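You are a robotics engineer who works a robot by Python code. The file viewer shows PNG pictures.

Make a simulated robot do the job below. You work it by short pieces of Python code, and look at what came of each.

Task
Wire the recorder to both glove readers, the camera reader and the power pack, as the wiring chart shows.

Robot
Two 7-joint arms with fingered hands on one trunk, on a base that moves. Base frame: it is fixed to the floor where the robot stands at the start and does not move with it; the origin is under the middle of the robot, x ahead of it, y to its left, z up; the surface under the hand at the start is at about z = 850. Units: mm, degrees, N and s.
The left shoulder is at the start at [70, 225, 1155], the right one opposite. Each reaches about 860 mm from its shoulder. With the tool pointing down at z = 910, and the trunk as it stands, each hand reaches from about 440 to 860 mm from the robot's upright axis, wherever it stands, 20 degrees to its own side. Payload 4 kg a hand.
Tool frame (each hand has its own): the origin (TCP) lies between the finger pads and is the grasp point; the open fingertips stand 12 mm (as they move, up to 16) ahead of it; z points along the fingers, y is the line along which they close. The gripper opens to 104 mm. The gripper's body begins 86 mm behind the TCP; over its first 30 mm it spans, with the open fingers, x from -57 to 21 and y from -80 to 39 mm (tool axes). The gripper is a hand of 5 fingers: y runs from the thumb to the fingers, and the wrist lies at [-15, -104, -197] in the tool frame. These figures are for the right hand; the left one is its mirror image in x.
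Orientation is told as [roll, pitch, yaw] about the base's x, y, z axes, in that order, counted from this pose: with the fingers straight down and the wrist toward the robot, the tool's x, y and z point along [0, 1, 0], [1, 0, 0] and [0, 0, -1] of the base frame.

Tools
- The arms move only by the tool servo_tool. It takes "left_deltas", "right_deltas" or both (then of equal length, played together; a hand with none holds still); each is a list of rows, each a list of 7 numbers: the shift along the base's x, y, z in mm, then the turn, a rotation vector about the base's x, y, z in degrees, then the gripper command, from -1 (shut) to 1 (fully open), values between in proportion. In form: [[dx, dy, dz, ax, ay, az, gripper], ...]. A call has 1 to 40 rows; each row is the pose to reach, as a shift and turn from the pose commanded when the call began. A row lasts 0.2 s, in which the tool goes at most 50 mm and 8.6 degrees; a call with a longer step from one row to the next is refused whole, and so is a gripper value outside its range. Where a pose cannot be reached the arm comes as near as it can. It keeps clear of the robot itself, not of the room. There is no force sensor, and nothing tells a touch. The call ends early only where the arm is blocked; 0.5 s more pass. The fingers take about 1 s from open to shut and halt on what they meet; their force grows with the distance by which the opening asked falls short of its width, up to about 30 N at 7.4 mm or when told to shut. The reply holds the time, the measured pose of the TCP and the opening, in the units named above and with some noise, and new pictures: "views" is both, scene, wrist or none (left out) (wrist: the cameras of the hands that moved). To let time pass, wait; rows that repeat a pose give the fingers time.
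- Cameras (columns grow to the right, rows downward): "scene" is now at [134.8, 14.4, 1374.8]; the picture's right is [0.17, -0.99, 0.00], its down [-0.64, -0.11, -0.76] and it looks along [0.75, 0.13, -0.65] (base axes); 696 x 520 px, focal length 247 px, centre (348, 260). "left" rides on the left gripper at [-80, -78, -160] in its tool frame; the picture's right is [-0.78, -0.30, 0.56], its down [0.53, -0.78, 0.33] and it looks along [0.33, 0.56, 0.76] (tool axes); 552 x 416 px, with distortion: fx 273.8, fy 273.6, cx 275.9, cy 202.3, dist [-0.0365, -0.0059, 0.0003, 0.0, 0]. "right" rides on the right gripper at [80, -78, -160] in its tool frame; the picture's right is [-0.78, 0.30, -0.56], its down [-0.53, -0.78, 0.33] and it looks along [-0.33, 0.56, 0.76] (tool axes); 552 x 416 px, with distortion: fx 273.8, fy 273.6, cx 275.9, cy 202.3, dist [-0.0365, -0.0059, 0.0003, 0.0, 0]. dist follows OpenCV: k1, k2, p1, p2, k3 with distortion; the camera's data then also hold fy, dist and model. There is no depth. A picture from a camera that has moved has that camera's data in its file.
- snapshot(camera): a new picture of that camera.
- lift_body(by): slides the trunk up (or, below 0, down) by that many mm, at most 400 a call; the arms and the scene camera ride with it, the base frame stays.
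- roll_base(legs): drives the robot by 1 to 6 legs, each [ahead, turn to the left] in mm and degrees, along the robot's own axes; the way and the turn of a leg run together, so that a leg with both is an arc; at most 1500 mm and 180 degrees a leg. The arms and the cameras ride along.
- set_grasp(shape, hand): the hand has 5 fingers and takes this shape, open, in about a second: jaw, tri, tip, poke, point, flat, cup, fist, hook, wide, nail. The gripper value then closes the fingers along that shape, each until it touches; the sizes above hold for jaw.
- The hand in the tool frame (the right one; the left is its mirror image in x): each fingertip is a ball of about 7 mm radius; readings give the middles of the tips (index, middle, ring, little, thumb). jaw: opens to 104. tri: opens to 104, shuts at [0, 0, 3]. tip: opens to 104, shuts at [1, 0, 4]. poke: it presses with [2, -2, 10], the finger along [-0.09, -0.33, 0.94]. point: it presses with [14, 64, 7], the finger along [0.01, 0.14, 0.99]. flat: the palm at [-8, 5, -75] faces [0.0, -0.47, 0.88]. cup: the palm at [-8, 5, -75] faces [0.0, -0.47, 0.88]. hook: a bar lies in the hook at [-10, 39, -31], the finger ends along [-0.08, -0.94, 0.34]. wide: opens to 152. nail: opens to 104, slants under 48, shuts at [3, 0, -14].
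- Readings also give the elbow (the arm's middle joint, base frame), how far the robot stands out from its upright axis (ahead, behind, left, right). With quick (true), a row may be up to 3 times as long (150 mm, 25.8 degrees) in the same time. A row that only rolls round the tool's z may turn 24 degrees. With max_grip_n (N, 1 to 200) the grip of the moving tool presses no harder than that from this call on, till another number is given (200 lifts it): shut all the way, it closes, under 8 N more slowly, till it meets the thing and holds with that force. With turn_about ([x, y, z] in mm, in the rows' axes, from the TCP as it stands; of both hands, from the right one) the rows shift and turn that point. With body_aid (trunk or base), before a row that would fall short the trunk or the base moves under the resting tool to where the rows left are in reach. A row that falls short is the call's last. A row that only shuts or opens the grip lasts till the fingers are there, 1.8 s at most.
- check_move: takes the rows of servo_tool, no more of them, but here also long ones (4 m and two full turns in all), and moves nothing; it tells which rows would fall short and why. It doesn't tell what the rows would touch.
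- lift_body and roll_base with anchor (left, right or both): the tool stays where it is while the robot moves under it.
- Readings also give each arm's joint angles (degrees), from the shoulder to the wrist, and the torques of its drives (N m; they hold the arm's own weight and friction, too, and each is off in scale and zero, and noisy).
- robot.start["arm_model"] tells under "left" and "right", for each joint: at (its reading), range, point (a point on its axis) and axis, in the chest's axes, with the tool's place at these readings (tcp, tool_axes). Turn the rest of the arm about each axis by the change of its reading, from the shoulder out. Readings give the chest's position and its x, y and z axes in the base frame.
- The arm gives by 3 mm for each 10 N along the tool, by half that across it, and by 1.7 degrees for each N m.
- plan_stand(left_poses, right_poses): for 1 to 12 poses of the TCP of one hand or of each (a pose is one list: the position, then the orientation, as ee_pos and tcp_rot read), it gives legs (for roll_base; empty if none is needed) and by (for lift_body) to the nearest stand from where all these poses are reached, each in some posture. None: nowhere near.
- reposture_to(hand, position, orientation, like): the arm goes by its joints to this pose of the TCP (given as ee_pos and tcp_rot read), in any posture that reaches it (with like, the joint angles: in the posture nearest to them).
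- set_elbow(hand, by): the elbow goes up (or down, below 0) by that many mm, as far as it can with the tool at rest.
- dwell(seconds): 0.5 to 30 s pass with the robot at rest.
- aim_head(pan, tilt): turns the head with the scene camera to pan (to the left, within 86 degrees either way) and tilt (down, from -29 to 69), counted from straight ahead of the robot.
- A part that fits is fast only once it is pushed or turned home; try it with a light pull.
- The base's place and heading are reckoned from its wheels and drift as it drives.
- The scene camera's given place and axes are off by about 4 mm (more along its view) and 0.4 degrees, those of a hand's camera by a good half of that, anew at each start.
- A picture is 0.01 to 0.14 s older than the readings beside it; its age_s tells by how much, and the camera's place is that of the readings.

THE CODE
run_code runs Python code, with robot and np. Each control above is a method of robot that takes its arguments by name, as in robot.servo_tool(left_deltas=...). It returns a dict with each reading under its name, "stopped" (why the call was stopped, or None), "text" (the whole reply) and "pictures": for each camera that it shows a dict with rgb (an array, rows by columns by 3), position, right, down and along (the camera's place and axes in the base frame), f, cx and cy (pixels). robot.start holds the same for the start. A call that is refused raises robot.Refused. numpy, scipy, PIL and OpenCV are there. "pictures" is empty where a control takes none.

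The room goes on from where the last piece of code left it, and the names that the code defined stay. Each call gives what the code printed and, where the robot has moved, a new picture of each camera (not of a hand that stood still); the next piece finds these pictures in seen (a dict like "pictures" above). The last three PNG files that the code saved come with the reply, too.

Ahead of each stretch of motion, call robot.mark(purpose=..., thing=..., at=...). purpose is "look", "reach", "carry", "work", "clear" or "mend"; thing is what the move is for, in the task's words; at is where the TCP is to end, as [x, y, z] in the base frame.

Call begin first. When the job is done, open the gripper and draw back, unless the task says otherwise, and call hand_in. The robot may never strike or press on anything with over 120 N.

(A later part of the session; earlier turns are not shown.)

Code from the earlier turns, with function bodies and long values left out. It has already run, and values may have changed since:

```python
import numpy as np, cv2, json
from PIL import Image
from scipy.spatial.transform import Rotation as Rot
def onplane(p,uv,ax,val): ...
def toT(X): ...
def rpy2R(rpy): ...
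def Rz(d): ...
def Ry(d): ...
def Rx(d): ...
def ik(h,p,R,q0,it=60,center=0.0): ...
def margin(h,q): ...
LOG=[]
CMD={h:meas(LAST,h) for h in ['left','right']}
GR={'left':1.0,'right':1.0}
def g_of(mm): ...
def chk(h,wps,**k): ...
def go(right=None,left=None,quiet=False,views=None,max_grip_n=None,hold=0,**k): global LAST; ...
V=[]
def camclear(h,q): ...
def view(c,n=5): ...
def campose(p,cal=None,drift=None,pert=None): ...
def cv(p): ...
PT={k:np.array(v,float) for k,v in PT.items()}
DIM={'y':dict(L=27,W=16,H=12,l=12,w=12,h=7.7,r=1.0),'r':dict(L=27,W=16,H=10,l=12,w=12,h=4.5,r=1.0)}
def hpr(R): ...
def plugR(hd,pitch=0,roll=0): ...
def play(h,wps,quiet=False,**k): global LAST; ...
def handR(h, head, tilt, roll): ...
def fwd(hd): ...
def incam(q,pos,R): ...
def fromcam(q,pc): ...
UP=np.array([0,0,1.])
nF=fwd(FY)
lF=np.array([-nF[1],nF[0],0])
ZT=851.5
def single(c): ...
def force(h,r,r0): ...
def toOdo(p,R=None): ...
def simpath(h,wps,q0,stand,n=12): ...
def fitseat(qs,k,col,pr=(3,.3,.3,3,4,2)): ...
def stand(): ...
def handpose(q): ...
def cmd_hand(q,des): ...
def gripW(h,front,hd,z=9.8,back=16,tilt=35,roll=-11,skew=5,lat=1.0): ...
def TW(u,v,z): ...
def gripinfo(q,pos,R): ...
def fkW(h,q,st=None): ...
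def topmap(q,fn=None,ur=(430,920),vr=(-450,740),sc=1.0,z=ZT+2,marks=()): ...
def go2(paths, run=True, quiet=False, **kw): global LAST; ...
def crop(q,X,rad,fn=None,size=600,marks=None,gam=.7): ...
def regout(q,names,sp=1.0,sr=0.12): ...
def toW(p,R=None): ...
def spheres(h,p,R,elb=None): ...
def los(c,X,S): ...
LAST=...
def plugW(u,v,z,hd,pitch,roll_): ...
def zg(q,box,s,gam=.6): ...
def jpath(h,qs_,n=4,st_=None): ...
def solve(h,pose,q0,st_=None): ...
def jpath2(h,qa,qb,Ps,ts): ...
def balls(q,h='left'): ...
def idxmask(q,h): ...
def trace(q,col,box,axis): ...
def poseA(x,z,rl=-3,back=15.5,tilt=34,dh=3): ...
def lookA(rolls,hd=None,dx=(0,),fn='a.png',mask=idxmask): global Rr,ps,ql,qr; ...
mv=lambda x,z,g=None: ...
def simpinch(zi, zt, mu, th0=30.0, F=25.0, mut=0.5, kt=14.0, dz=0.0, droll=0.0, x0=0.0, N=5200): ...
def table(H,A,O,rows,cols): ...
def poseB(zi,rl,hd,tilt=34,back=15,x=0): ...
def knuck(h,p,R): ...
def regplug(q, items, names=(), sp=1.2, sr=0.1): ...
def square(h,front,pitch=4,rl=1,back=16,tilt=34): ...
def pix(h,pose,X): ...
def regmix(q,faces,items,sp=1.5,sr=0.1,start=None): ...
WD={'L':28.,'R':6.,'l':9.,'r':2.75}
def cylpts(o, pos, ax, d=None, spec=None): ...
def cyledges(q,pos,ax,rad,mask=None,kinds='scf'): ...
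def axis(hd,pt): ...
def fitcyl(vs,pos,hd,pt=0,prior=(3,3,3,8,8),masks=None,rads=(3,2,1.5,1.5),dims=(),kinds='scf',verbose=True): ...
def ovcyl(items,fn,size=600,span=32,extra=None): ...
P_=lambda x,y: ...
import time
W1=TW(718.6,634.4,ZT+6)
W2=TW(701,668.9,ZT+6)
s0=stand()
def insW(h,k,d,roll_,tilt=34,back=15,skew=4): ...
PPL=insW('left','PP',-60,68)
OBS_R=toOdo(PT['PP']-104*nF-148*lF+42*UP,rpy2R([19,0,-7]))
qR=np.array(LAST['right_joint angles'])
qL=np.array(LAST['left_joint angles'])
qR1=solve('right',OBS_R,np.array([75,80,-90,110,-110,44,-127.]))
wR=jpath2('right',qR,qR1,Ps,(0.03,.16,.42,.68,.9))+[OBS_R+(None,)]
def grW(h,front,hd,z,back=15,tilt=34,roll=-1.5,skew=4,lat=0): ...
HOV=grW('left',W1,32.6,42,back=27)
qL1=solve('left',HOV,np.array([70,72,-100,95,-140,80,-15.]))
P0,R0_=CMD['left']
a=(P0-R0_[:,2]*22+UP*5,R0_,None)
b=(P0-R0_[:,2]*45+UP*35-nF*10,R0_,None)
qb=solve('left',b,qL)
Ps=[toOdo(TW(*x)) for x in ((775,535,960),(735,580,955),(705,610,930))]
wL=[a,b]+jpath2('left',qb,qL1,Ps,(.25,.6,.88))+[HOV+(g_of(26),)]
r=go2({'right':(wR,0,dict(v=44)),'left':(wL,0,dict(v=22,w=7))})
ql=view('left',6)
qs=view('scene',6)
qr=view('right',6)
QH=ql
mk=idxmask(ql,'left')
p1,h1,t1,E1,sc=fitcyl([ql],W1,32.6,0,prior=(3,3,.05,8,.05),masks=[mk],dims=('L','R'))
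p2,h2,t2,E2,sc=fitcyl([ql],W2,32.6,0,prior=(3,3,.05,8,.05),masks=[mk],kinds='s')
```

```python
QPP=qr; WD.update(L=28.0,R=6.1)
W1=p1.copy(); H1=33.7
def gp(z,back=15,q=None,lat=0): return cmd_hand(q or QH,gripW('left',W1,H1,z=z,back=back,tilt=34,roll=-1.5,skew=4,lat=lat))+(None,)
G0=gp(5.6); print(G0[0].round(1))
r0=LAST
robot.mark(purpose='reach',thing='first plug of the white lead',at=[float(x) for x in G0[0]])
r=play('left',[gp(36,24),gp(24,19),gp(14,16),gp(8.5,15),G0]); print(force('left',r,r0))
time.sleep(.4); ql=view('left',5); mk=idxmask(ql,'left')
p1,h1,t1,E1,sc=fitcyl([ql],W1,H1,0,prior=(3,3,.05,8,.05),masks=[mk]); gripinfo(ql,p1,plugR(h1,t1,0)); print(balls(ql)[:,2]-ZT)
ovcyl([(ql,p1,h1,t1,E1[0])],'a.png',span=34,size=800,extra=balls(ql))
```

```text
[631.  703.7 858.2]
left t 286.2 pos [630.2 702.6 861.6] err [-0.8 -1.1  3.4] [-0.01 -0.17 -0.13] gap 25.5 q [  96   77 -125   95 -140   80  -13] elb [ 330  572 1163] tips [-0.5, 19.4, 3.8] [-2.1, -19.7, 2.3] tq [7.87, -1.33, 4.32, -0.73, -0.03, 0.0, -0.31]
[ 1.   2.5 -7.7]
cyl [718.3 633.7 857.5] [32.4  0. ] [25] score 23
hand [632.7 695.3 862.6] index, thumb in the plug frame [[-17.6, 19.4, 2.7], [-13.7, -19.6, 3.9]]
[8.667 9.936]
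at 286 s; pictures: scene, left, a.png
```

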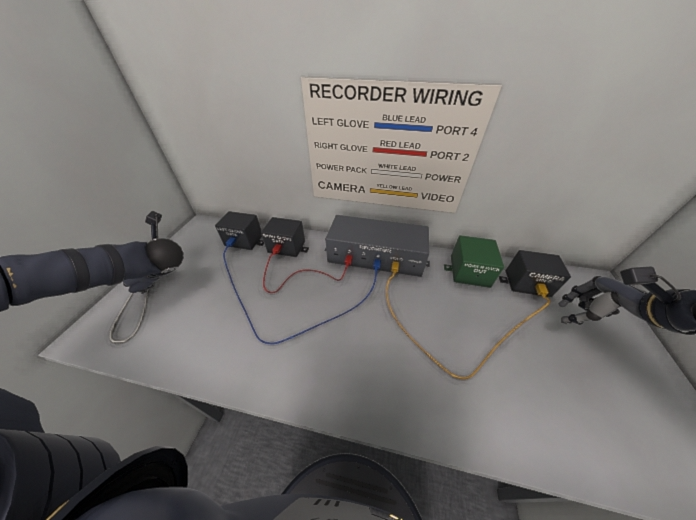

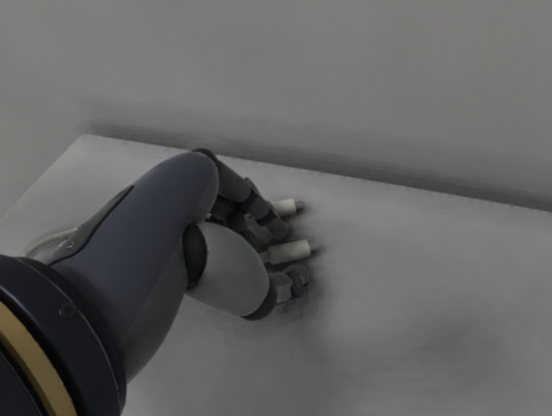

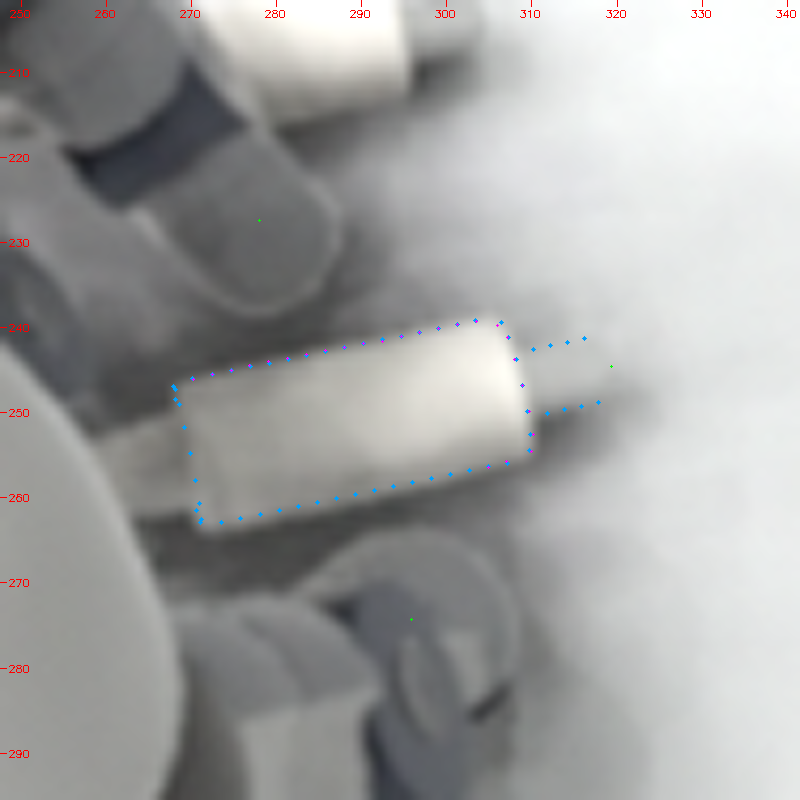

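```python
robot.mark(purpose='reach',thing='first plug of the white lead: close the pinch',at=[float(x) for x in G0[0]])
r=play('left',[(G0[0],G0[1],-1.0)],max_grip_n=18); print(force('left',r,r0))
time.sleep(.4); ql=view('left',5); mk=idxmask(ql,'left')
p1,h1,t1,E1,sc=fitcyl([ql],p1,h1,0,prior=(3,3,.05,8,.05),masks=[mk]); gripinfo(ql,p1,plugR(h1,t1,0)); print(balls(ql)[:,2]-ZT)
ovcyl([(ql,p1,h1,t1,E1[0])],'a.png',span=34,size=800,extra=balls(ql))
```

```text
left t 287.3 pos [632.2 701.7 862.3] err [ 1.2 -2.   4.1] [ 0.11 -0.33 -0.33] gap 3.0 q [  96   77 -125   95 -140   80  -13] elb [ 330  572 1163] tips [-0.5, 8.5, 3.9] [-3.1, -13.0, 3.8] tq [6.8, -1.35, 3.43, -1.51, 0.07, 0.45, -0.22]
[-0.4  3.9 -8.1]
cyl [717.9 633.4 857.5] [32.6 -0. ] [1] score 1
hand [635.3 696.1 862.5] index, thumb in the plug frame [[-13.5, 8.0, 2.2], [-9.6, -13.3, 3.3]]
[8.213 9.282]
at 287 s; pictures: scene, left, a.png
```

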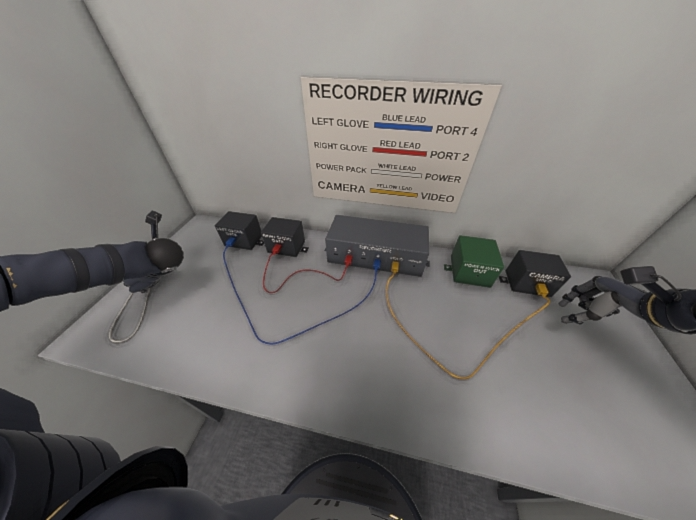

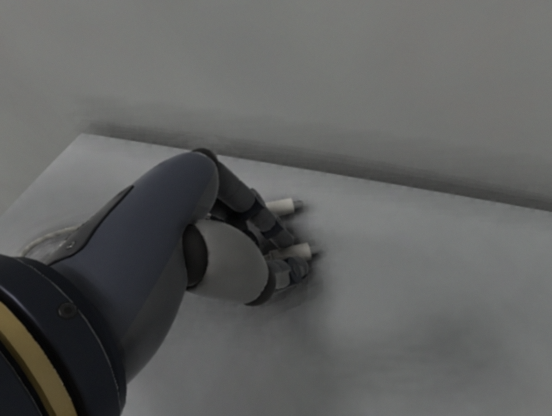

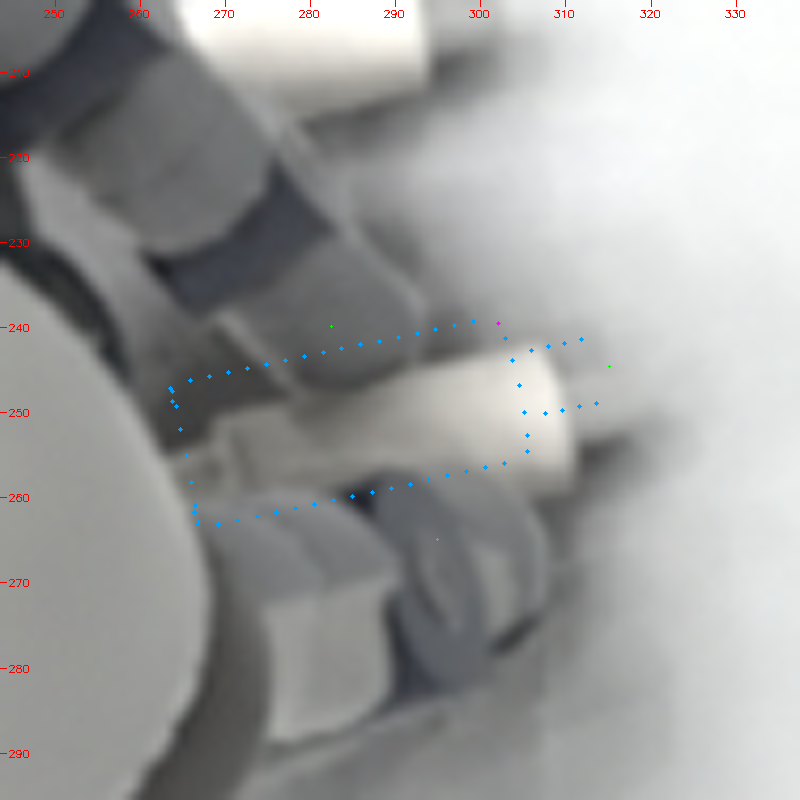

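```python
print(DIM)
prev=None
for c,r_ in LOG:
    for h in ('left','right'):
        if h+'_fingertips' in r_:
            tp=np.array(r_[h+'_fingertips']); d=np.linalg.norm(tp[0]-tp[4])
            if d<30: 
                key=(h,round(d/1.5),round(r_[h+'_finger_gap']/2))
                if key!=prev: print(r_['time'],h,'gap',r_[h+'_finger_gap'],'d',d.round(1),tp[0],tp[4])
                prev=key
print(r['text'])
oR=campose(ql); c=cv(ql)
F=onplane(c,(310,250.5),2,ZT+6); print(toT(F))
p1,h1,t1,E1,sc=fitcyl([ql],F,31,0,prior=(3,3,.05,8,.05),masks=None,rads=(2,1.5,1)); gripinfo(ql,p1,plugR(h1,t1,0))
ovcyl([(ql,p1,h1,t1,E1[0])],'a.png',span=30,size=800,extra=balls(ql))
```

```text
{'y': {'L': 27.6, 'W': 16.5, 'H': 12.2, 'l': 12, 'w': 12, 'h': 7.6, 'r': 1.0}, 'r': {'L': 27, 'W': 16.5, 'H': 10, 'l': 8.5, 'w': 12, 'h': 4.7, 'r': 1.0}, 'b': {'L': 27, 'W': 16.5, 'H': 10, 'l': 8.5, 'w': 12, 'h': 4.7, 'r': 1.0}}
24.6 right gap 8.5 d 23.1 [ 2.1 10.   4.1] [ -0.2 -12.9   2. ]
32.7 right gap 10.6 d 22.1 [1.5 9.3 3.1] [  2.6 -12.7   2. ]
34.0 right gap 10.0 d 23.5 [ 0.7 10.9  3.2] [  2.1 -12.6   3.5]
35.3 right gap 10.7 d 22.9 [ 0.7 10.9  3.2] [ -0.6 -11.9   1.8]
38.5 right gap 8.9 d 20.5 [ 1.1 10.3  4.1] [ -0.3 -10.1   2.8]
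40.0 right gap 9.6 d 21.7 [ 1.1 10.3  4.1] [ -0.3 -11.3   2.4]
40.7 right gap 16.1 d 29.8 [ 0.6 14.8  4.2] [ -0.6 -14.9   2.2]
50.6 right gap 9.4 d 22.8 [1.6 9.5 3.4] [ -1.8 -13.    1.8]
54.7 right gap 11.4 d 23.7 [ 1.  10.4  3.7] [  0.6 -13.2   1.5]
57.8 right gap 9.9 d 22.1 [ 1.  10.4  3.7] [  1.6 -11.7   3.3]
59.7 right gap 8.2 d 22.6 [ 1.  10.4  3.7] [  1.2 -12.1   1.2]
61.4 right gap 6.5 d 22.0 [ 0.5 12.3  4.4] [-2.6 -9.2  1. ]
62.5 right gap 7.0 d 21.4 [ 0.  12.7  4.2] [-5.3 -7.7  0.7]
63.7 right gap 6.9 d 22.1 [-0.6 13.7  5. ] [-6.9 -6.9  0.1]
67.9 right gap 12.0 d 22.1 [ 2.2 13.8  3.6] [-0.8 -8.   2.1]
89.1 right gap 14.4 d 20.1 [ 2.  10.   3.7] [ 1.9 -9.9  1. ]
93.9 right gap 11.1 d 21.0 [0.3 9.9 2.7] [  1.2 -11.1   2.7]
103.1 right gap 0.0 d 14.5 [1.3 7.3 5.7] [-0.9 -6.7  2.7]
110.5 right gap 0.0 d 8.8 [1.9 3.1 3.3] [-4.2 -2.9  1.4]
123.5 left gap 14.5 d 19.2 [-1.8  9.1  1.5] [  0.1 -10.    0.9]
123.5 right gap 0.0 d 8.8 [1.9 3.1 3.3] [-4.2 -2.9  1.4]
125.2 left gap 12.8 d 18.8 [-0.7  9.9  2.9] [-1.2 -8.8  1.5]
125.2 right gap 0.0 d 8.8 [1.9 3.1 3.3] [-4.2 -2.9  1.4]
128.7 left gap 12.8 d 19.2 [-0.7  9.9  2.9] [ 0.1 -9.2  0.7]
128.7 right gap 0.0 d 8.8 [1.9 3.1 3.3] [-4.2 -2.9  1.4]
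165.7 left gap 11.6 d 19.0 [-0.8 10.   2.9] [-1.2 -8.9  1.2]
206.2 left gap 10.5 d 19.2 [-2.3  8.9  3.2] [ -2.2 -10.3   2.5]
213.6 left gap 11.4 d 19.9 [-1.2  8.8  2.9] [ -1.7 -11.1   2.5]
218.2 left gap 9.1 d 19.1 [-1.  10.2  2.5] [ 0.9 -8.7  0.9]
230.7 left gap 14.5 d 26.2 [-0.8 12.2  3.6] [ -2.6 -13.9   2.3]
231.8 left gap 10.0 d 10.9 [-3.1  3.4  1. ] [ 0.5 -6.8 -0.2]
236.5 left gap 13.9 d 13.0 [-2.3  6.8  1.2] [-0.3 -5.8 -1.3]
240.6 left gap 13.5 d 19.2 [-1.6  7.6  1.7] [  1.1 -11.4   0.4]
246.2 left gap 10.9 d 19.4 [-1.6  7.6  1.7] [  2.9 -11.2   0.5]
250.0 left gap 11.1 d 20.0 [-0.8  9.2  3.7] [  3.2 -10.3   1.4]
250.7 left gap 11.0 d 18.4 [-0.6  9.8  2.6] [ 5.4 -7.4 -0.2]
251.7 left gap 10.4 d 20.6 [-2.1  9.7  2.9] [  3.2 -10.1   1.1]
255.4 left gap 3.3 d 17.6 [-1.2 11.2  4.7] [-1.  -6.2  2.2]
256.6 left gap 3.8 d 19.8 [-0.4 12.8  4.6] [ 3.  -6.3  0.8]
265.7 left gap 13.7 d 20.3 [-0.7 10.2  2.1] [ -1.8 -10.1   1.2]
270.3 left gap 12.9 d 20.3 [-0.7 10.2  2.1] [ -1.5 -10.    0.6]
275.0 left gap 12.9 d 18.9 [-0.7 10.2  2.1] [-0.8 -8.7  1.4]
287.3 left gap 3.0 d 21.7 [-0.5  8.5  3.9] [ -3.1 -13.    3.8]
time: 287.3
left_ee_pos: [632.2, 701.7, 862.3]
left_tcp_rot: [-34.4, -1.3, 127.5]
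left_finger_gap: 3.0
left_shape: tip
left_fingertips: [[-0.5, 8.5, 3.9], [8.7, -4.0, -48.0], [24.3, -6.6, -54.8], [35.2, -7.2, -61.8], [-3.1, -13.0, 3.8]]
left_joint angles: [96.0, 77.4, -124.8, 94.7, -140.4, 80.0, -12.7]
left_joint torques: [6.8, -1.35, 3.43, -1.51, 0.07, 0.45, -0.22]
left_elbow: [330.2, 572.0, 1163.3]
right_ee_pos: [787.7, -303.0, 932.8]
right_tcp_rot: [19.3, -0.3, -7.3]
right_finger_gap: 26.6
right_shape: tip
right_fingertips: [[-0.1, 21.6, 4.6], [-8.7, -3.4, -46.7], [-25.0, -7.1, -54.4], [-36.8, -8.2, -62.1], [0.0, -22.1, 3.1]]
right_joint angles: [90.9, 86.2, -100.4, 113.6, -111.3, 42.9, -123.2]
right_joint torques: [9.95, -0.12, 7.25, 1.86, -0.15, -0.82, -0.23]
right_elbow: [410.8, -522.6, 1162.8]
left joints allow a turn about the tool's z of: [30.0, -230.0]
trunk travel left (down, up): [-661.0, 279.0]
robot x, y, heading: [237.5, 11.2, 6.7]
stands out: [557.0, 270.0, 665.0, 620.0]
chest position: [233.8, 13.0, 1165.5]
chest axes: [[0.9933, 0.1154, 0.0007], [-0.1154, 0.9933, 0.0015], [-0.0005, -0.0015, 1.0]]
head pan, tilt: [11.9, 45.1]
[723.247 631.944 857.5  ]
cyl [722.  631.7 857.5] [33.7 -0. ] [30] score 22
hand [635.3 696.1 862.5] index, thumb in the plug frame [[-16.1, 11.7, 2.2], [-12.6, -9.7, 3.3]]
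at 287 s; pictures: a.png
```

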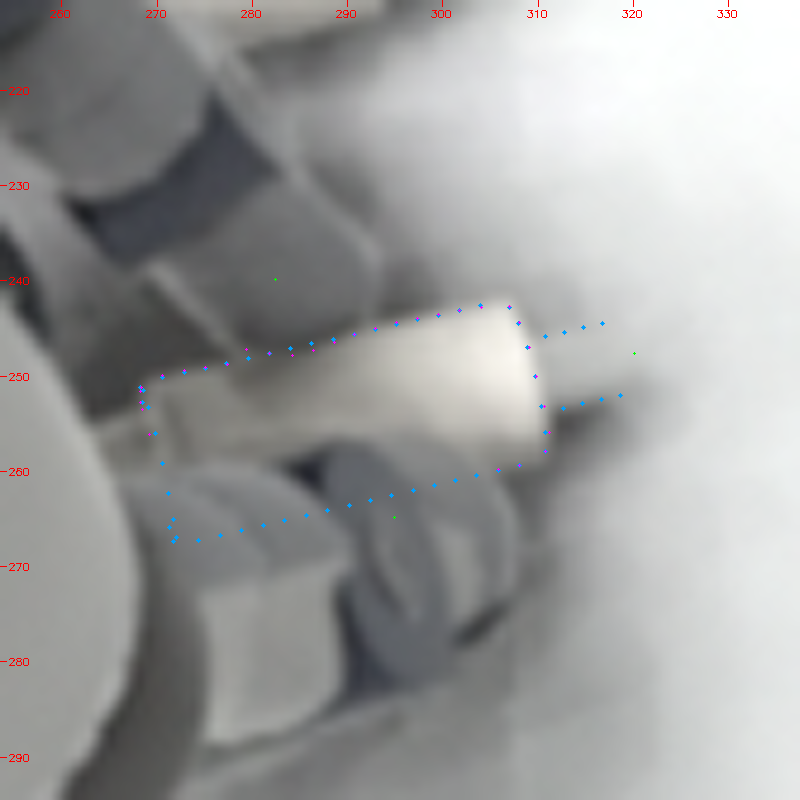

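```python
QG=ql; PG=(p1.copy(),h1,t1)
robot.mark(purpose='carry',thing='white lead to the power pack',at=[float(x) for x in G0[0]+[0,0,40]])
up=lambda z:(G0[0]+np.array([0,0,z]),G0[1],None)
r=play('left',[up(5),up(11),up(19),up(28),up(38)]); print(force('left',r,r0))
time.sleep(.4); ql=view('left',5)
HELD=incam(QG,PG[0],plugR(PG[1],0,0)); ps,Rr=fromcam(ql,HELD); a_=hpr(Rr)
p1,h1,t1,E1,sc=fitcyl([ql],ps,a_[0],a_[1],prior=(2,2,1,8,4),masks=None,rads=(3,2,1.5,1)); gripinfo(ql,p1,plugR(h1,t1,0))
ovcyl([(ql,p1,h1,t1,E1[0])],'a.png',span=30,size=800,extra=balls(ql))
```

```text
left t 288.8 pos [629.7 702.5 895.9] err [-1.3 -1.2 -0.3] [-0.06  0.05 -0.12] gap 6.3 q [ 100   80 -122   97 -140   84  -18] elb [ 314  574 1168] tips [-1.4, 8.4, 4.3] [-1.9, -11.6, 3.4] tq [9.83, -2.83, 6.53, -0.77, -0.84, 0.47, -0.03]
[ 0.1  0.9 -0. ]
cyl [718.7 636.  885.9] [32.2 -0.2] [27] score 18
hand [632.7 698.3 896.7] index, thumb in the plug frame [[-15.4, 9.2, 8.3], [-13.7, -10.8, 8.8]]
at 289 s; pictures: scene, left, a.png
```

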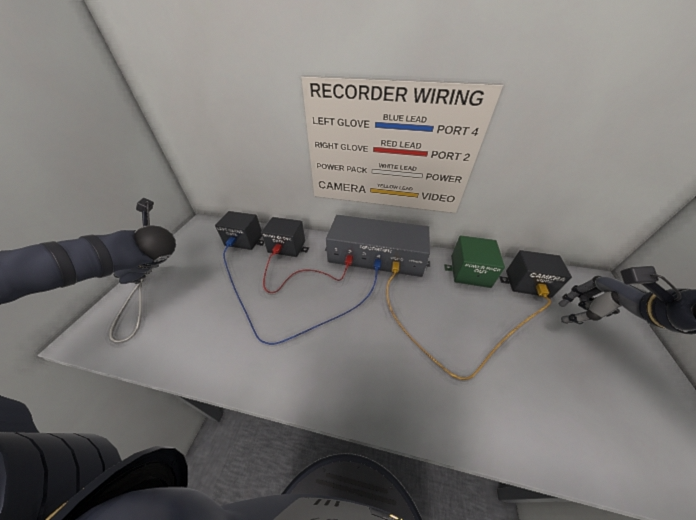

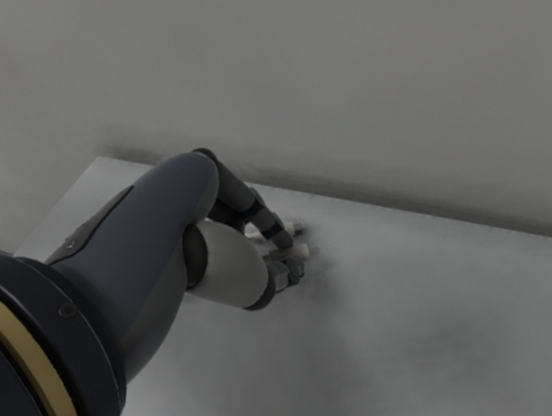

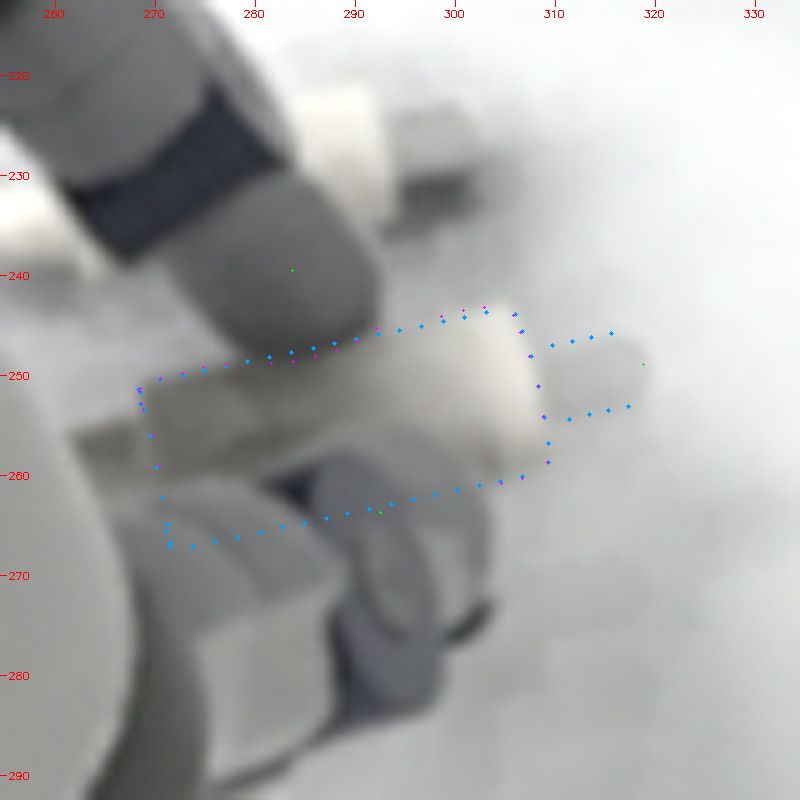

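```python
qa=ql; r=robot.dwell(seconds=2); LAST=r; print(r['left_finger_gap'],r['left_fingertips'][0],r['left_fingertips'][4]); qb_=view('left',8)
box=(255,225,330,290)
def gr(im):
    im=im.copy()
    for x in range(260,330,10): cv2.line(im,(int((x-box[0]+.5)*8),0),(int((x-box[0]+.5)*8),im.shape[0]),(255,0,0),1) if x in (270,310) else None
    for y in (243,260): cv2.line(im,(0,int((y-box[1]+.5)*8)),(im.shape[1],int((y-box[1]+.5)*8)),(255,0,0),1)
    return im
ims=[gr(zg(q,box,8,.8)) for q in (V[QG['id']-1],QG,qa,qb_)]
Image.fromarray(np.vstack([np.hstack(ims[:2]),np.hstack(ims[2:])])).save('a.png')
```

```text
6.4 [-1.4, 8.4, 4.3] [-1.9, -11.6, 3.4]
at 291 s; pictures: scene, a.png
```

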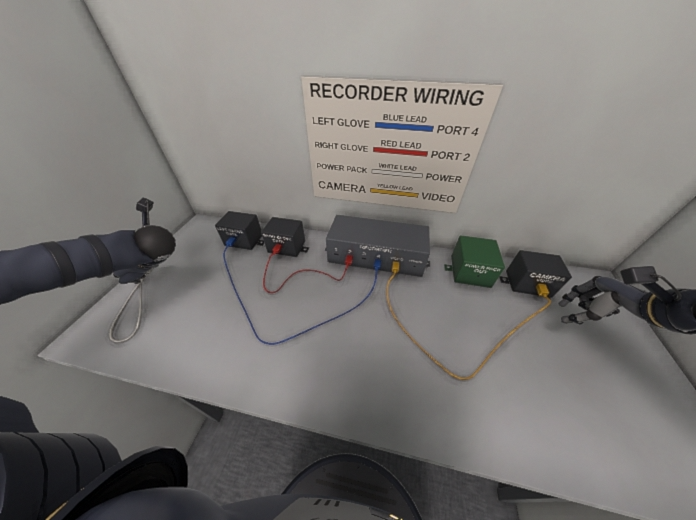

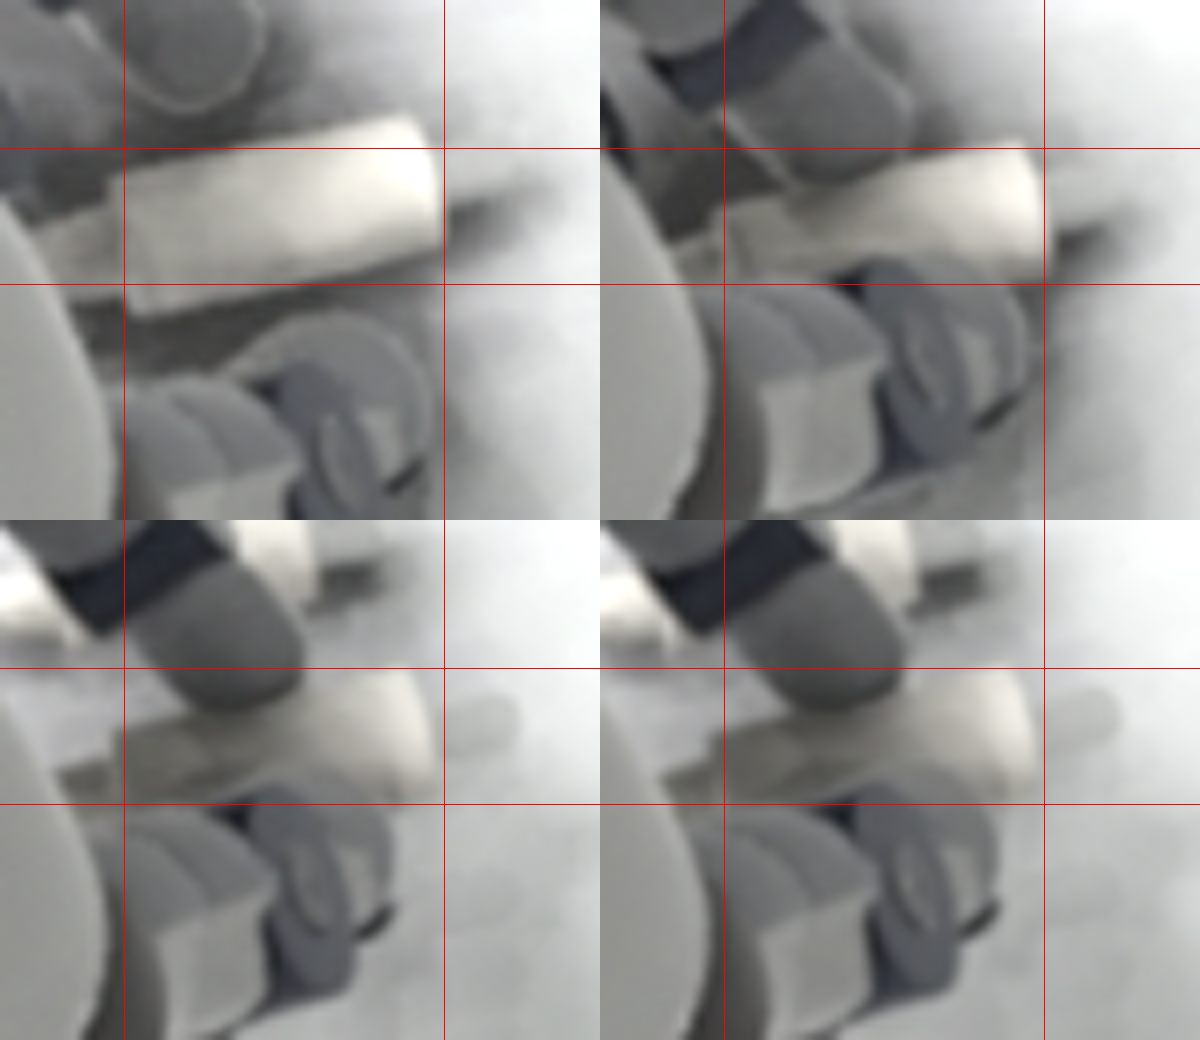

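```python
for c,r_ in LOG:
    if 100<r_['time']<225:
        h='left'; print(r_['time'],toT(r_[h+'_ee_pos']).round(),np.round(r_[h+'_tcp_rot']),np.round(r_[h+'_joint angles']).astype(int),round(r_['chest position'][2]),r_[h+'_finger_gap'],'| R',toT(r_['right_ee_pos']).round())
```

```text
103.1 [756. 272. 940.] [-20.   0.   8.] [ 53  38 -30  78  56 -72  24] 1156 103.7 | R [ 494.   48. 1343.]
110.5 [252. 331. 900.] [-25.  -0. -84.] [  17   68  -15  104  114 -103  -55] 1155 40.9 | R [ 346.   47. 1343.]
120.9 [257. 297.  50.] [-30. -11. -82.] [ 17  41 -30  61  97 -97 -89] 566 37.7 | R [345.  48. 753.]
123.5 [254. 298.  17.] [-33. -12. -86.] [  24   35  -35   44   93 -100  -98] 566 14.5 | R [345.  47. 753.]
125.2 [252. 297.  13.] [-33. -12. -86.] [  24   34  -35   43   92 -100  -99] 566 12.8 | R [345.  47. 753.]
128.7 [236. 335. 330.] [-30.  -5. -70.] [ -2  78  -2 105 127 -92 -53] 565 12.8 | R [347.  48. 753.]
165.7 [ 385.  217. 1391.] [ 14.  62. 120.] [ 146   43 -107   63  146 -115  141] 1166 11.6 | R [ 330. -160. 1130.]
183.6 [782. 331. 904.] [ 55.  70. 178.] [  95   69 -118   80  145  -59  111] 1163 12.0 | R [754. 166. 927.]
185.3 [828. 329. 891.] [ 47.  82. 168.] [  81   64 -105   70  148  -56   96] 1166 12.0 | R [753. 166. 928.]
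187.2 [832. 329. 896.] [ 45.  83. 170.] [  78   65 -101   73  145  -52  100] 1170 11.8 | R [753. 166. 928.]
188.3 [838. 329. 893.] [ 45.  82. 170.] [  78   64 -101   71  145  -53  100] 1169 11.6 | R [751. 167. 929.]
189.4 [844. 329. 895.] [ 45.  82. 169.] [  78   63 -101   70  145  -54  100] 1169 11.7 | R [751. 167. 929.]
190.5 [840. 328. 894.] [ 44.  83. 169.] [  78   65 -100   72  145  -52  100] 1168 11.2 | R [756. 165. 926.]
191.8 [840. 328. 894.] [ 44.  83. 169.] [  77   64 -100   72  144  -53  100] 1169 11.1 | R [753. 165. 929.]
193.1 [842. 328. 895.] [ 45.  83. 170.] [ 77  64 -99  72 144 -53 100] 1169 24.9 | R [753. 165. 927.]
195.4 [752. 366. 936.] [-30.  75.  96.] [ 83  86 -98  99 121 -47 112] 1169 29.8 | R [ 744. -130.  934.]
204.7 [638. 527. 865.] [-34.  -7. 170.] [  78   49 -128   76 -104   94   29] 1294 24.7 | R [ 745. -130. 1065.]
206.2 [640. 527. 862.] [-34.  -6. 170.] [  77   48 -128   74 -104   94   28] 1294 10.5 | R [ 745. -130. 1065.]
213.6 [777.  34. 917.] [  4.  80. 132.] [  70   40 -108  100 -130   22   24] 1297 11.4 | R [ 750. -130.  930.]
215.4 [828.  33. 894.] [ -1.  82. 130.] [  72   33 -114   86 -125   11   22] 1297 11.6 | R [ 750. -130.  929.]
216.4 [834.  34. 894.] [ -1.  82. 129.] [  74   33 -116   85 -122   10   21] 1295 11.3 | R [ 750. -130.  930.]
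218.2 [841.  35. 895.] [  0.  82. 131.] [  77   30 -122   83 -117    6   20] 1296 9.1 | R [ 748. -129.  931.]
219.3 [846.  33. 893.] [  0.  82. 131.] [  78   29 -124   82 -115    5   20] 1296 9.8 | R [ 748. -129.  931.]
220.1 [842.  33. 893.] [ -2.  83. 129.] [  74   32 -116   84 -120    9   20] 1295 9.9 | R [ 752. -129.  928.]
221.8 [840.  32. 893.] [ -1.  82. 130.] [  75   31 -118   84 -119    8   20] 1295 26.1 | R [ 750. -131.  929.]
at 291 s; pictures: none, as the robot has not moved
```

```python
s0=stand(); qL=np.array(LAST['left_joint angles'])
def leftP(u,v,z,hd,pt,rl):
    R=Rz(hd)@Ry(pt)@Rx(-rl)@handR('left',4,34,0); return toOdo(TW(u,v,z),R)+(None,)
Bm=Rz(s0[2]);o=np.array([s0[0],s0[1],s0[3]])
qE,_=ik('left',Bm.T@(PPL[0]-o),Bm.T@PPL[1],np.array([74,-5,-90,70,-120,55,15.]),it=200); print('end',qE.round(),'start',qL.round())
for (u,v,z) in ((640,585,1350),(650,70,1350)):
    out=[]
    for hd in (-45,-30,-15,0,15,30):
        for pt in (0,-15,-30,-45,-60):
            for rl in (15,40,65,90):
                P=leftP(u,v,z,hd,pt,rl); q,e=ik('left',Bm.T@(P[0]-o),Bm.T@P[1],np.array([100,50,-100,85,-120,70,0.]),it=80,center=.5)
                if e<1 and q[5]>0:
                    pts=fkW('left',q)[2]; rot=np.degrees(Rot.from_matrix(P[1]@CMD['left'][1].T).magnitude())+np.degrees(Rot.from_matrix(P[1]@PPL[1].T).magnitude())
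                    out.append((rot-1.0*min(margin('left',q),30),hd,pt,rl,q.round(),toT(pts[3]).round(),toT(pts[5]).round(),round(camclear('left',q)[0]),round(rot)))
    out.sort(key=lambda x:x[0]); print(u,v,z)
    for x in out[:12]: print('  ',x[1:])
```

```text
end [  75.   -4.  -93.   81. -129.   62.   33.] start [ 100.   80. -122.   97. -140.   84.  -18.]
640 585 1350
   (0, 0, 40, array([ 167.,   65., -124.,   52.,  -85.,  115.,  -91.]), array([ 344.,  507., 1313.]), array([ 525.,  616., 1541.]), 107, 81)
   (15, -15, 40, array([ 142.,   80.,  -78.,   76., -103.,  115.,  -68.]), array([ 343.,  537., 1228.]), array([ 477.,  578., 1505.]), 107, 84)
   (15, -30, 40, array([ 108.,   91.,  -45.,   89., -100.,  100.,  -64.]), array([ 304.,  545., 1182.]), array([ 443.,  573., 1458.]), 107, 101)
   (30, -15, 40, array([ 156.,   80.,  -96.,   84., -107.,  115.,  -51.]), array([ 333.,  536., 1235.]), array([ 486.,  537., 1505.]), 107, 86)
   (15, -15, 15, array([ 143.,   81.,  -82.,   92., -121.,  115.,  -72.]), array([ 342.,  537., 1225.]), array([ 493.,  498., 1493.]), 107, 87)
   (30, -30, 65, array([ 97.,  97., -39.,  88., -85.,  90., -49.]), array([ 272.,  543., 1178.]), array([ 432.,  600., 1438.]), 107, 112)
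   (0, -30, 15, array([ 103.,   94.,  -43.,   97., -108.,   93.,  -77.]), array([ 289.,  544., 1178.]), array([ 443.,  542., 1447.]), 107, 110)
   (0, -15, 40, array([141.,  78., -76.,  66., -98., 115., -84.]), array([ 350.,  534., 1236.]), array([ 479.,  620., 1505.]), 107, 90)
   (15, -15, 65, array([136.,  80., -71.,  62., -87., 115., -64.]), array([ 347.,  537., 1224.]), array([ 470.,  658., 1482.]), 107, 90)
   (0, 0, 15, array([ 161.,   73., -106.,   76., -110.,  115.,  -92.]), array([ 342.,  525., 1272.]), array([ 516.,  534., 1529.]), 107, 91)
   (15, -30, 15, array([ 110.,   90.,  -50.,  104., -121.,  102.,  -63.]), array([ 309.,  544., 1182.]), array([ 462.,  493., 1447.]), 107, 104)
   (30, -30, 40, array([ 111.,   90.,  -49.,   98., -111.,  104.,  -48.]), array([ 310.,  544., 1184.]), array([ 454.,  523., 1458.]), 107, 103)
650 70 1350
   (0, 0, 65, array([135.,  44., -77., 103., -57.,  93.,   7.]), array([ 474.,  430., 1348.]), array([ 544.,  180., 1518.]), 107, 80)
   (15, 0, 65, array([139.,  41., -78., 105., -61.,  95.,  24.]), array([ 470.,  416., 1367.]), array([ 521.,  149., 1518.]), 99, 78)
   (0, -15, 65, array([132.,  48., -71., 115., -70.,  86.,   9.]), array([ 470.,  450., 1326.]), array([ 505.,  184., 1482.]), 107, 95)
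   (15, -15, 65, array([138.,  43., -75., 117., -74.,  91.,  27.]), array([ 466.,  427., 1358.]), array([ 482.,  143., 1482.]), 99, 90)
   (15, 0, 40, array([151.,  27., -93.,  94., -57., 107.,  11.]), array([ 448.,  348., 1430.]), array([ 533.,   71., 1541.]), 103, 75)
   (0, 0, 40, array([148.,  32., -90.,  96., -59., 104.,  -3.]), array([ 454.,  372., 1414.]), array([ 536.,  101., 1541.]), 107, 81)
   (15, -15, 40, array([151.,  29., -90., 106., -69., 104.,  18.]), array([ 444.,  360., 1426.]), array([ 488.,   63., 1505.]), 100, 84)
   (30, 0, 40, array([154.,  22., -97.,  91., -55., 110.,  24.]), array([ 444.,  320., 1445.]), array([ 539.,   41., 1541.]), 94, 78)
   (30, 0, 65, array([143.,  36., -81., 106., -63.,  97.,  41.]), array([ 465.,  394., 1390.]), array([ 506.,  113., 1518.]), 85, 91)
   (0, -15, 40, array([146.,  36., -84., 109., -71., 100.,   4.]), array([ 453.,  395., 1398.]), array([ 491.,  105., 1505.]), 107, 90)
   (30, 0, 15, array([ 166.,    3., -122.,   80.,  -45.,  115.,   -0.]), array([ 393.,  215., 1483.]), array([ 572.,  -34., 1529.]), 106, 75)
   (15, 0, 15, array([ 161.,   12., -109.,   87.,  -56.,  115.,   -5.]), array([ 417.,  266., 1471.]), array([ 546.,  -11., 1529.]), 107, 79)
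at 291 s; pictures: none, as the robot has not moved
```

```python
c0=toT(toW(CMD['left'][0])); print(c0.round(1))
w1=[leftP(700,625,960,32,-2,2),leftP(685,610,1120,27,-14,18),leftP(665,592,1270,19,-26,34),leftP(660,585,1342,15,-30,40)]
q_=simpath('left',w1,qL,s0)
for w in w1:
    S=spheres('left',*toW(w[0],w[1])); T=np.array([toT(s[:3]) for s in S]); print('vmax',(T[:,1]+S[:,3]).max().round(),'zmax',(T[:,2]+S[:,3]).max().round())
rr_=chk('left',w1,v=36)
```

```text
[703.3 628.  896.2]
  q [ 107.   87. -117.  103. -139.   88.  -27.] err 0.0 elbow [ 337.  543. 1167.] v range 538.0 543.0 cam 107
  q [ 123.   99. -100.  110. -127.   91.  -43.] err 0.0 elbow [ 276.  543. 1146.] v range 543.0 545.0 cam 107
  q [ 136.   97.  -85.  100. -108.   93.  -58.] err 0.0 elbow [ 284.  544. 1152.] v range 543.0 544.0 cam 107
  q [ 141.   90.  -81.   89. -100.   96.  -63.] err 0.1 elbow [ 309.  545. 1182.] v range 544.0 545.0 cam 107
vmax 658.0 zmax 1167.0
vmax 652.0 zmax 1325.0
vmax 650.0 zmax 1456.0
vmax 650.0 zmax 1517.0
15 rows: every row is in reach
left fingertips at the last pose, as now bent (base frame): [[596.0, 662.0, 1337.0], [534.0, 666.0, 1354.0], [521.0, 658.0, 1345.0], [513.0, 651.0, 1338.0], [595.0, 646.0, 1350.0]]
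at 291 s; pictures: scene
```

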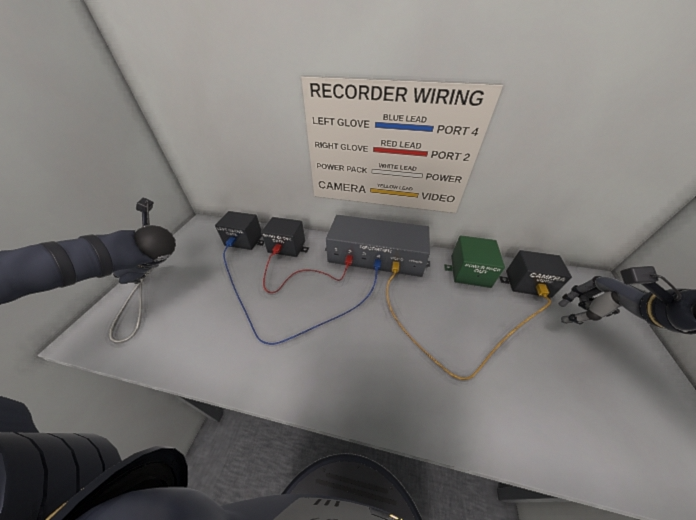

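```python
robot.mark(purpose='carry',thing='white lead to the power pack',at=[float(x) for x in w1[-1][0]])
r=go(left=w1,v=33); print(r['left_fingertips'][0],r['left_fingertips'][4],r['stands out'])
qs=single('scene'); ql=view('left',3)
Image.fromarray(np.hstack([zg(qs,(0,100,240,400),2,.8),cv2.resize(zg(ql,(245,215,335,290),8,.8),(720,600))])).save('a.png')
```

```text
left t 294.5 pos [ 592.   655.6 1342. ] err [-0.5 -0.7  0. ] [ 0.16 -0.15 -0.26] gap 4.6 q [ 134   90  -74   89 -100   96  -64] elb [ 249  580 1183]
[-1.5, 2.6, 1.6] [-3.1, -7.1, 1.9] [558.0, 270.0, 669.0, 618.0]
at 295 s; pictures: scene, left, a.png
```

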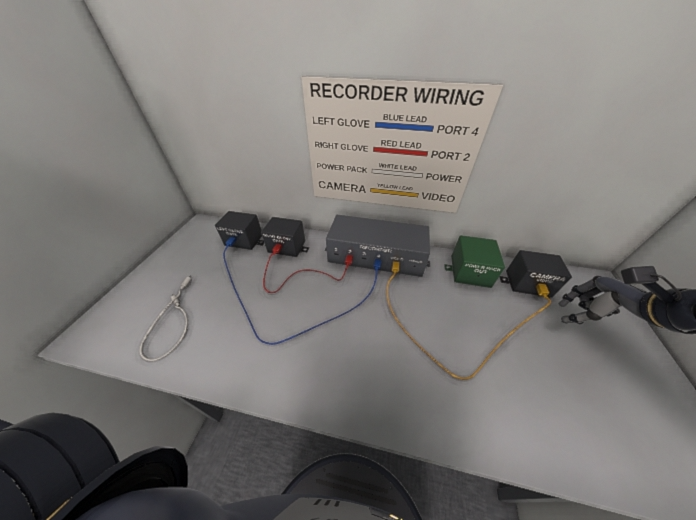

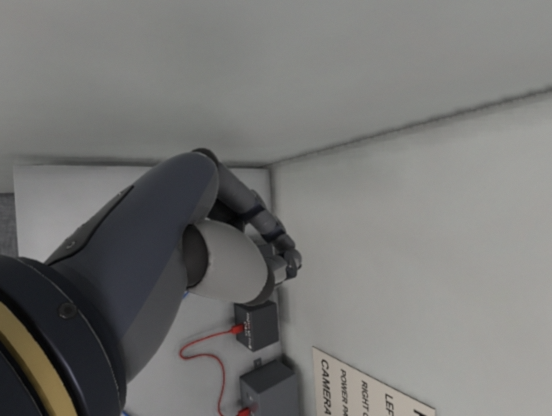

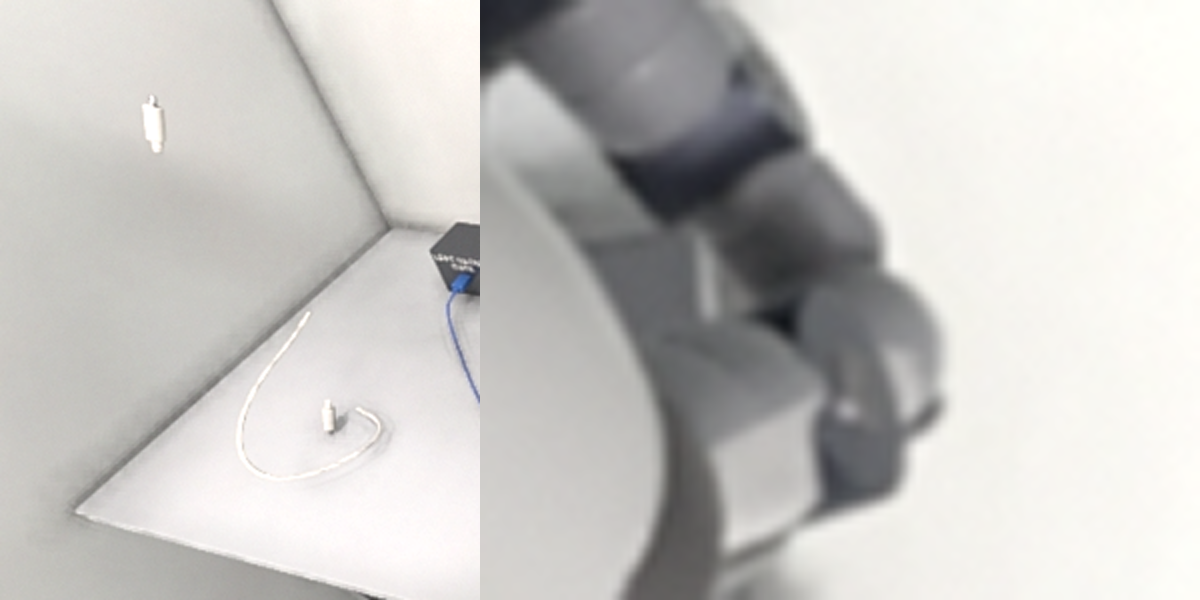

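```python
qs=view('scene',10); a=topmap(qs,None,ur=(480,800),vr=(400,720),sc=2.2); b=zg(qs,(125,265,225,365),7,.9); b=cv2.resize(b,(a.shape[0],a.shape[0]))
Image.fromarray(np.hstack([a,b])).save('a.png')
ql=view('left',6); Image.fromarray(zg(ql,(0,130,400,416),3,.7)).save('b.png')
```

```text
at 295 s; pictures: a.png, b.png
```

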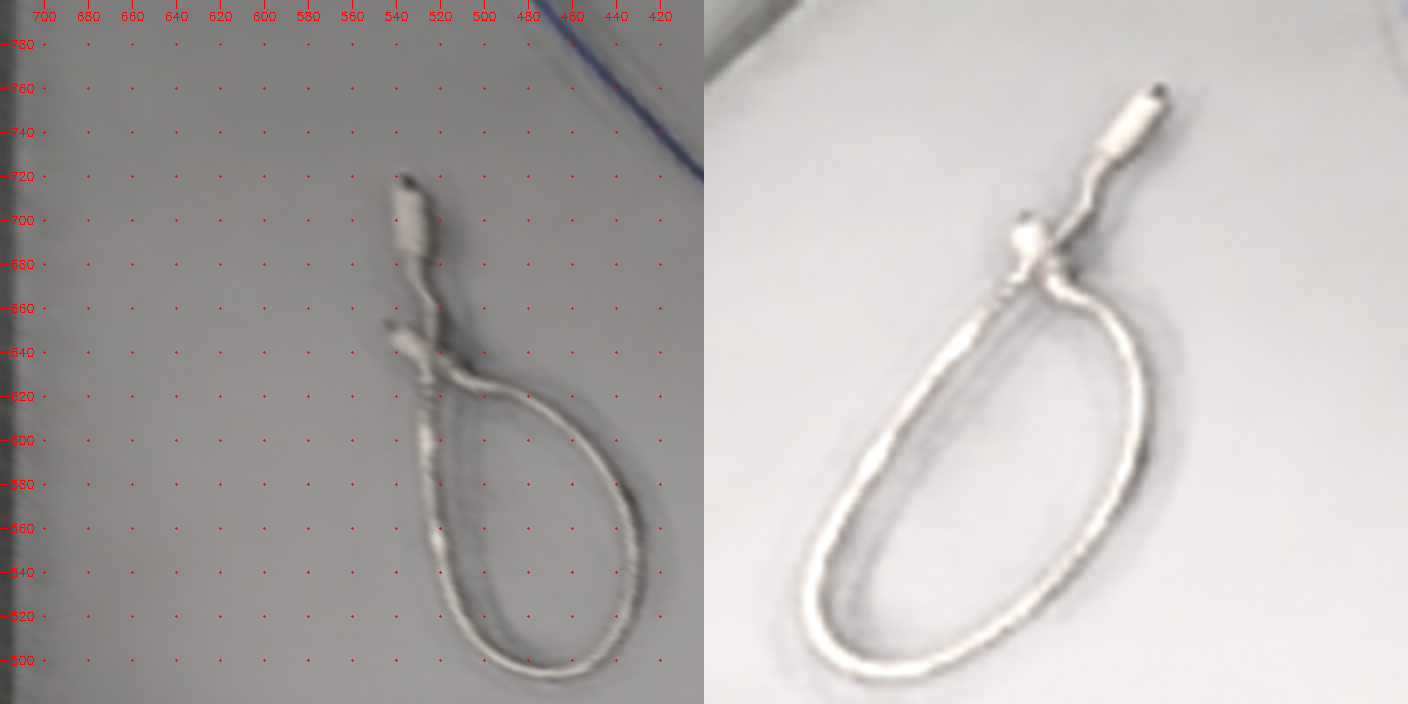

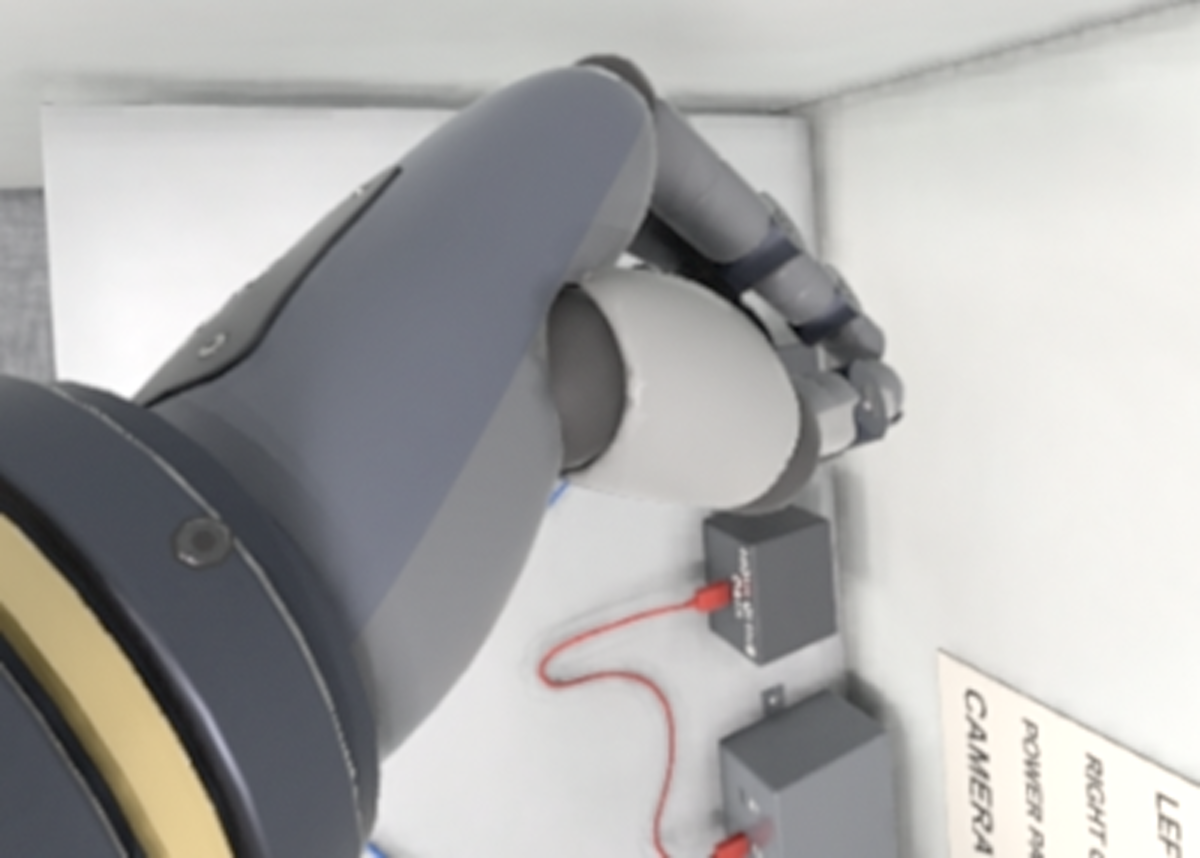

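```python
c=cv(qs); A_f=onplane(c,(125+(1150-704+0)/7.04,265+100/7.04),2,ZT+6); A_r=onplane(c,(125+(1108-704)/7.04,265+152/7.04),2,ZT+6)
print(toT(A_f).round(),toT(A_r).round(),np.degrees(np.arctan2(*(A_f-A_r)[1::-1])))
robot.mark(purpose='mend',thing='white lead that slipped out: take its plug again with the nail pinch',at=[float(x) for x in toOdo(A_f)+[-25,0,40]])
r=robot.set_grasp(shape='nail',hand='left'); LAST=r; GR['left']=1.0; print(r['text'][:700])
ql=view('left',5); Image.fromarray(zg(ql,(180,100,400,400),3,.7)).save('b.png')
```

```text
[709. 528. 858.] [682. 527. 858.] 9.06516820540389
time: 295.8
left_ee_pos: [592.0, 655.7, 1341.8]
left_tcp_rot: [-68.9, 36.1, 86.3]
left_finger_gap: 93.7
left_shape: nail
left_fingertips: [[-0.1, 56.8, 2.8], [9.2, -3.9, -47.1], [25.2, -6.5, -55.1], [35.8, -7.6, -62.2], [-0.1, -54.4, 2.8]]
left_joint angles: [134.4, 90.4, -74.3, 89.4, -100.3, 96.4, -63.4]
left_joint torques: [5.28, -11.67, 4.48, 0.45, -0.1, -0.84, -0.09]
left_elbow: [249.7, 576.4, 1181.5]
right_ee_pos: [788.8, -302.2, 935.3]
right_tcp_rot: [19.3, -0.1, -7.3]
right_finger_gap: 26.6
right_shape: tip
right_fingertips: [[-0.1, 21.6, 4.6], [-8.7, -3.4, -46.7], [-25.0, -7.1, -54.4], [-36.8, -8.2, -62.1], [0.0, -22.1, 3.1]]
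right_joint angles: [90.9, 86.3, -100.3, 113.6, -111.2, 42
at 296 s; pictures: scene, left, b.png
```

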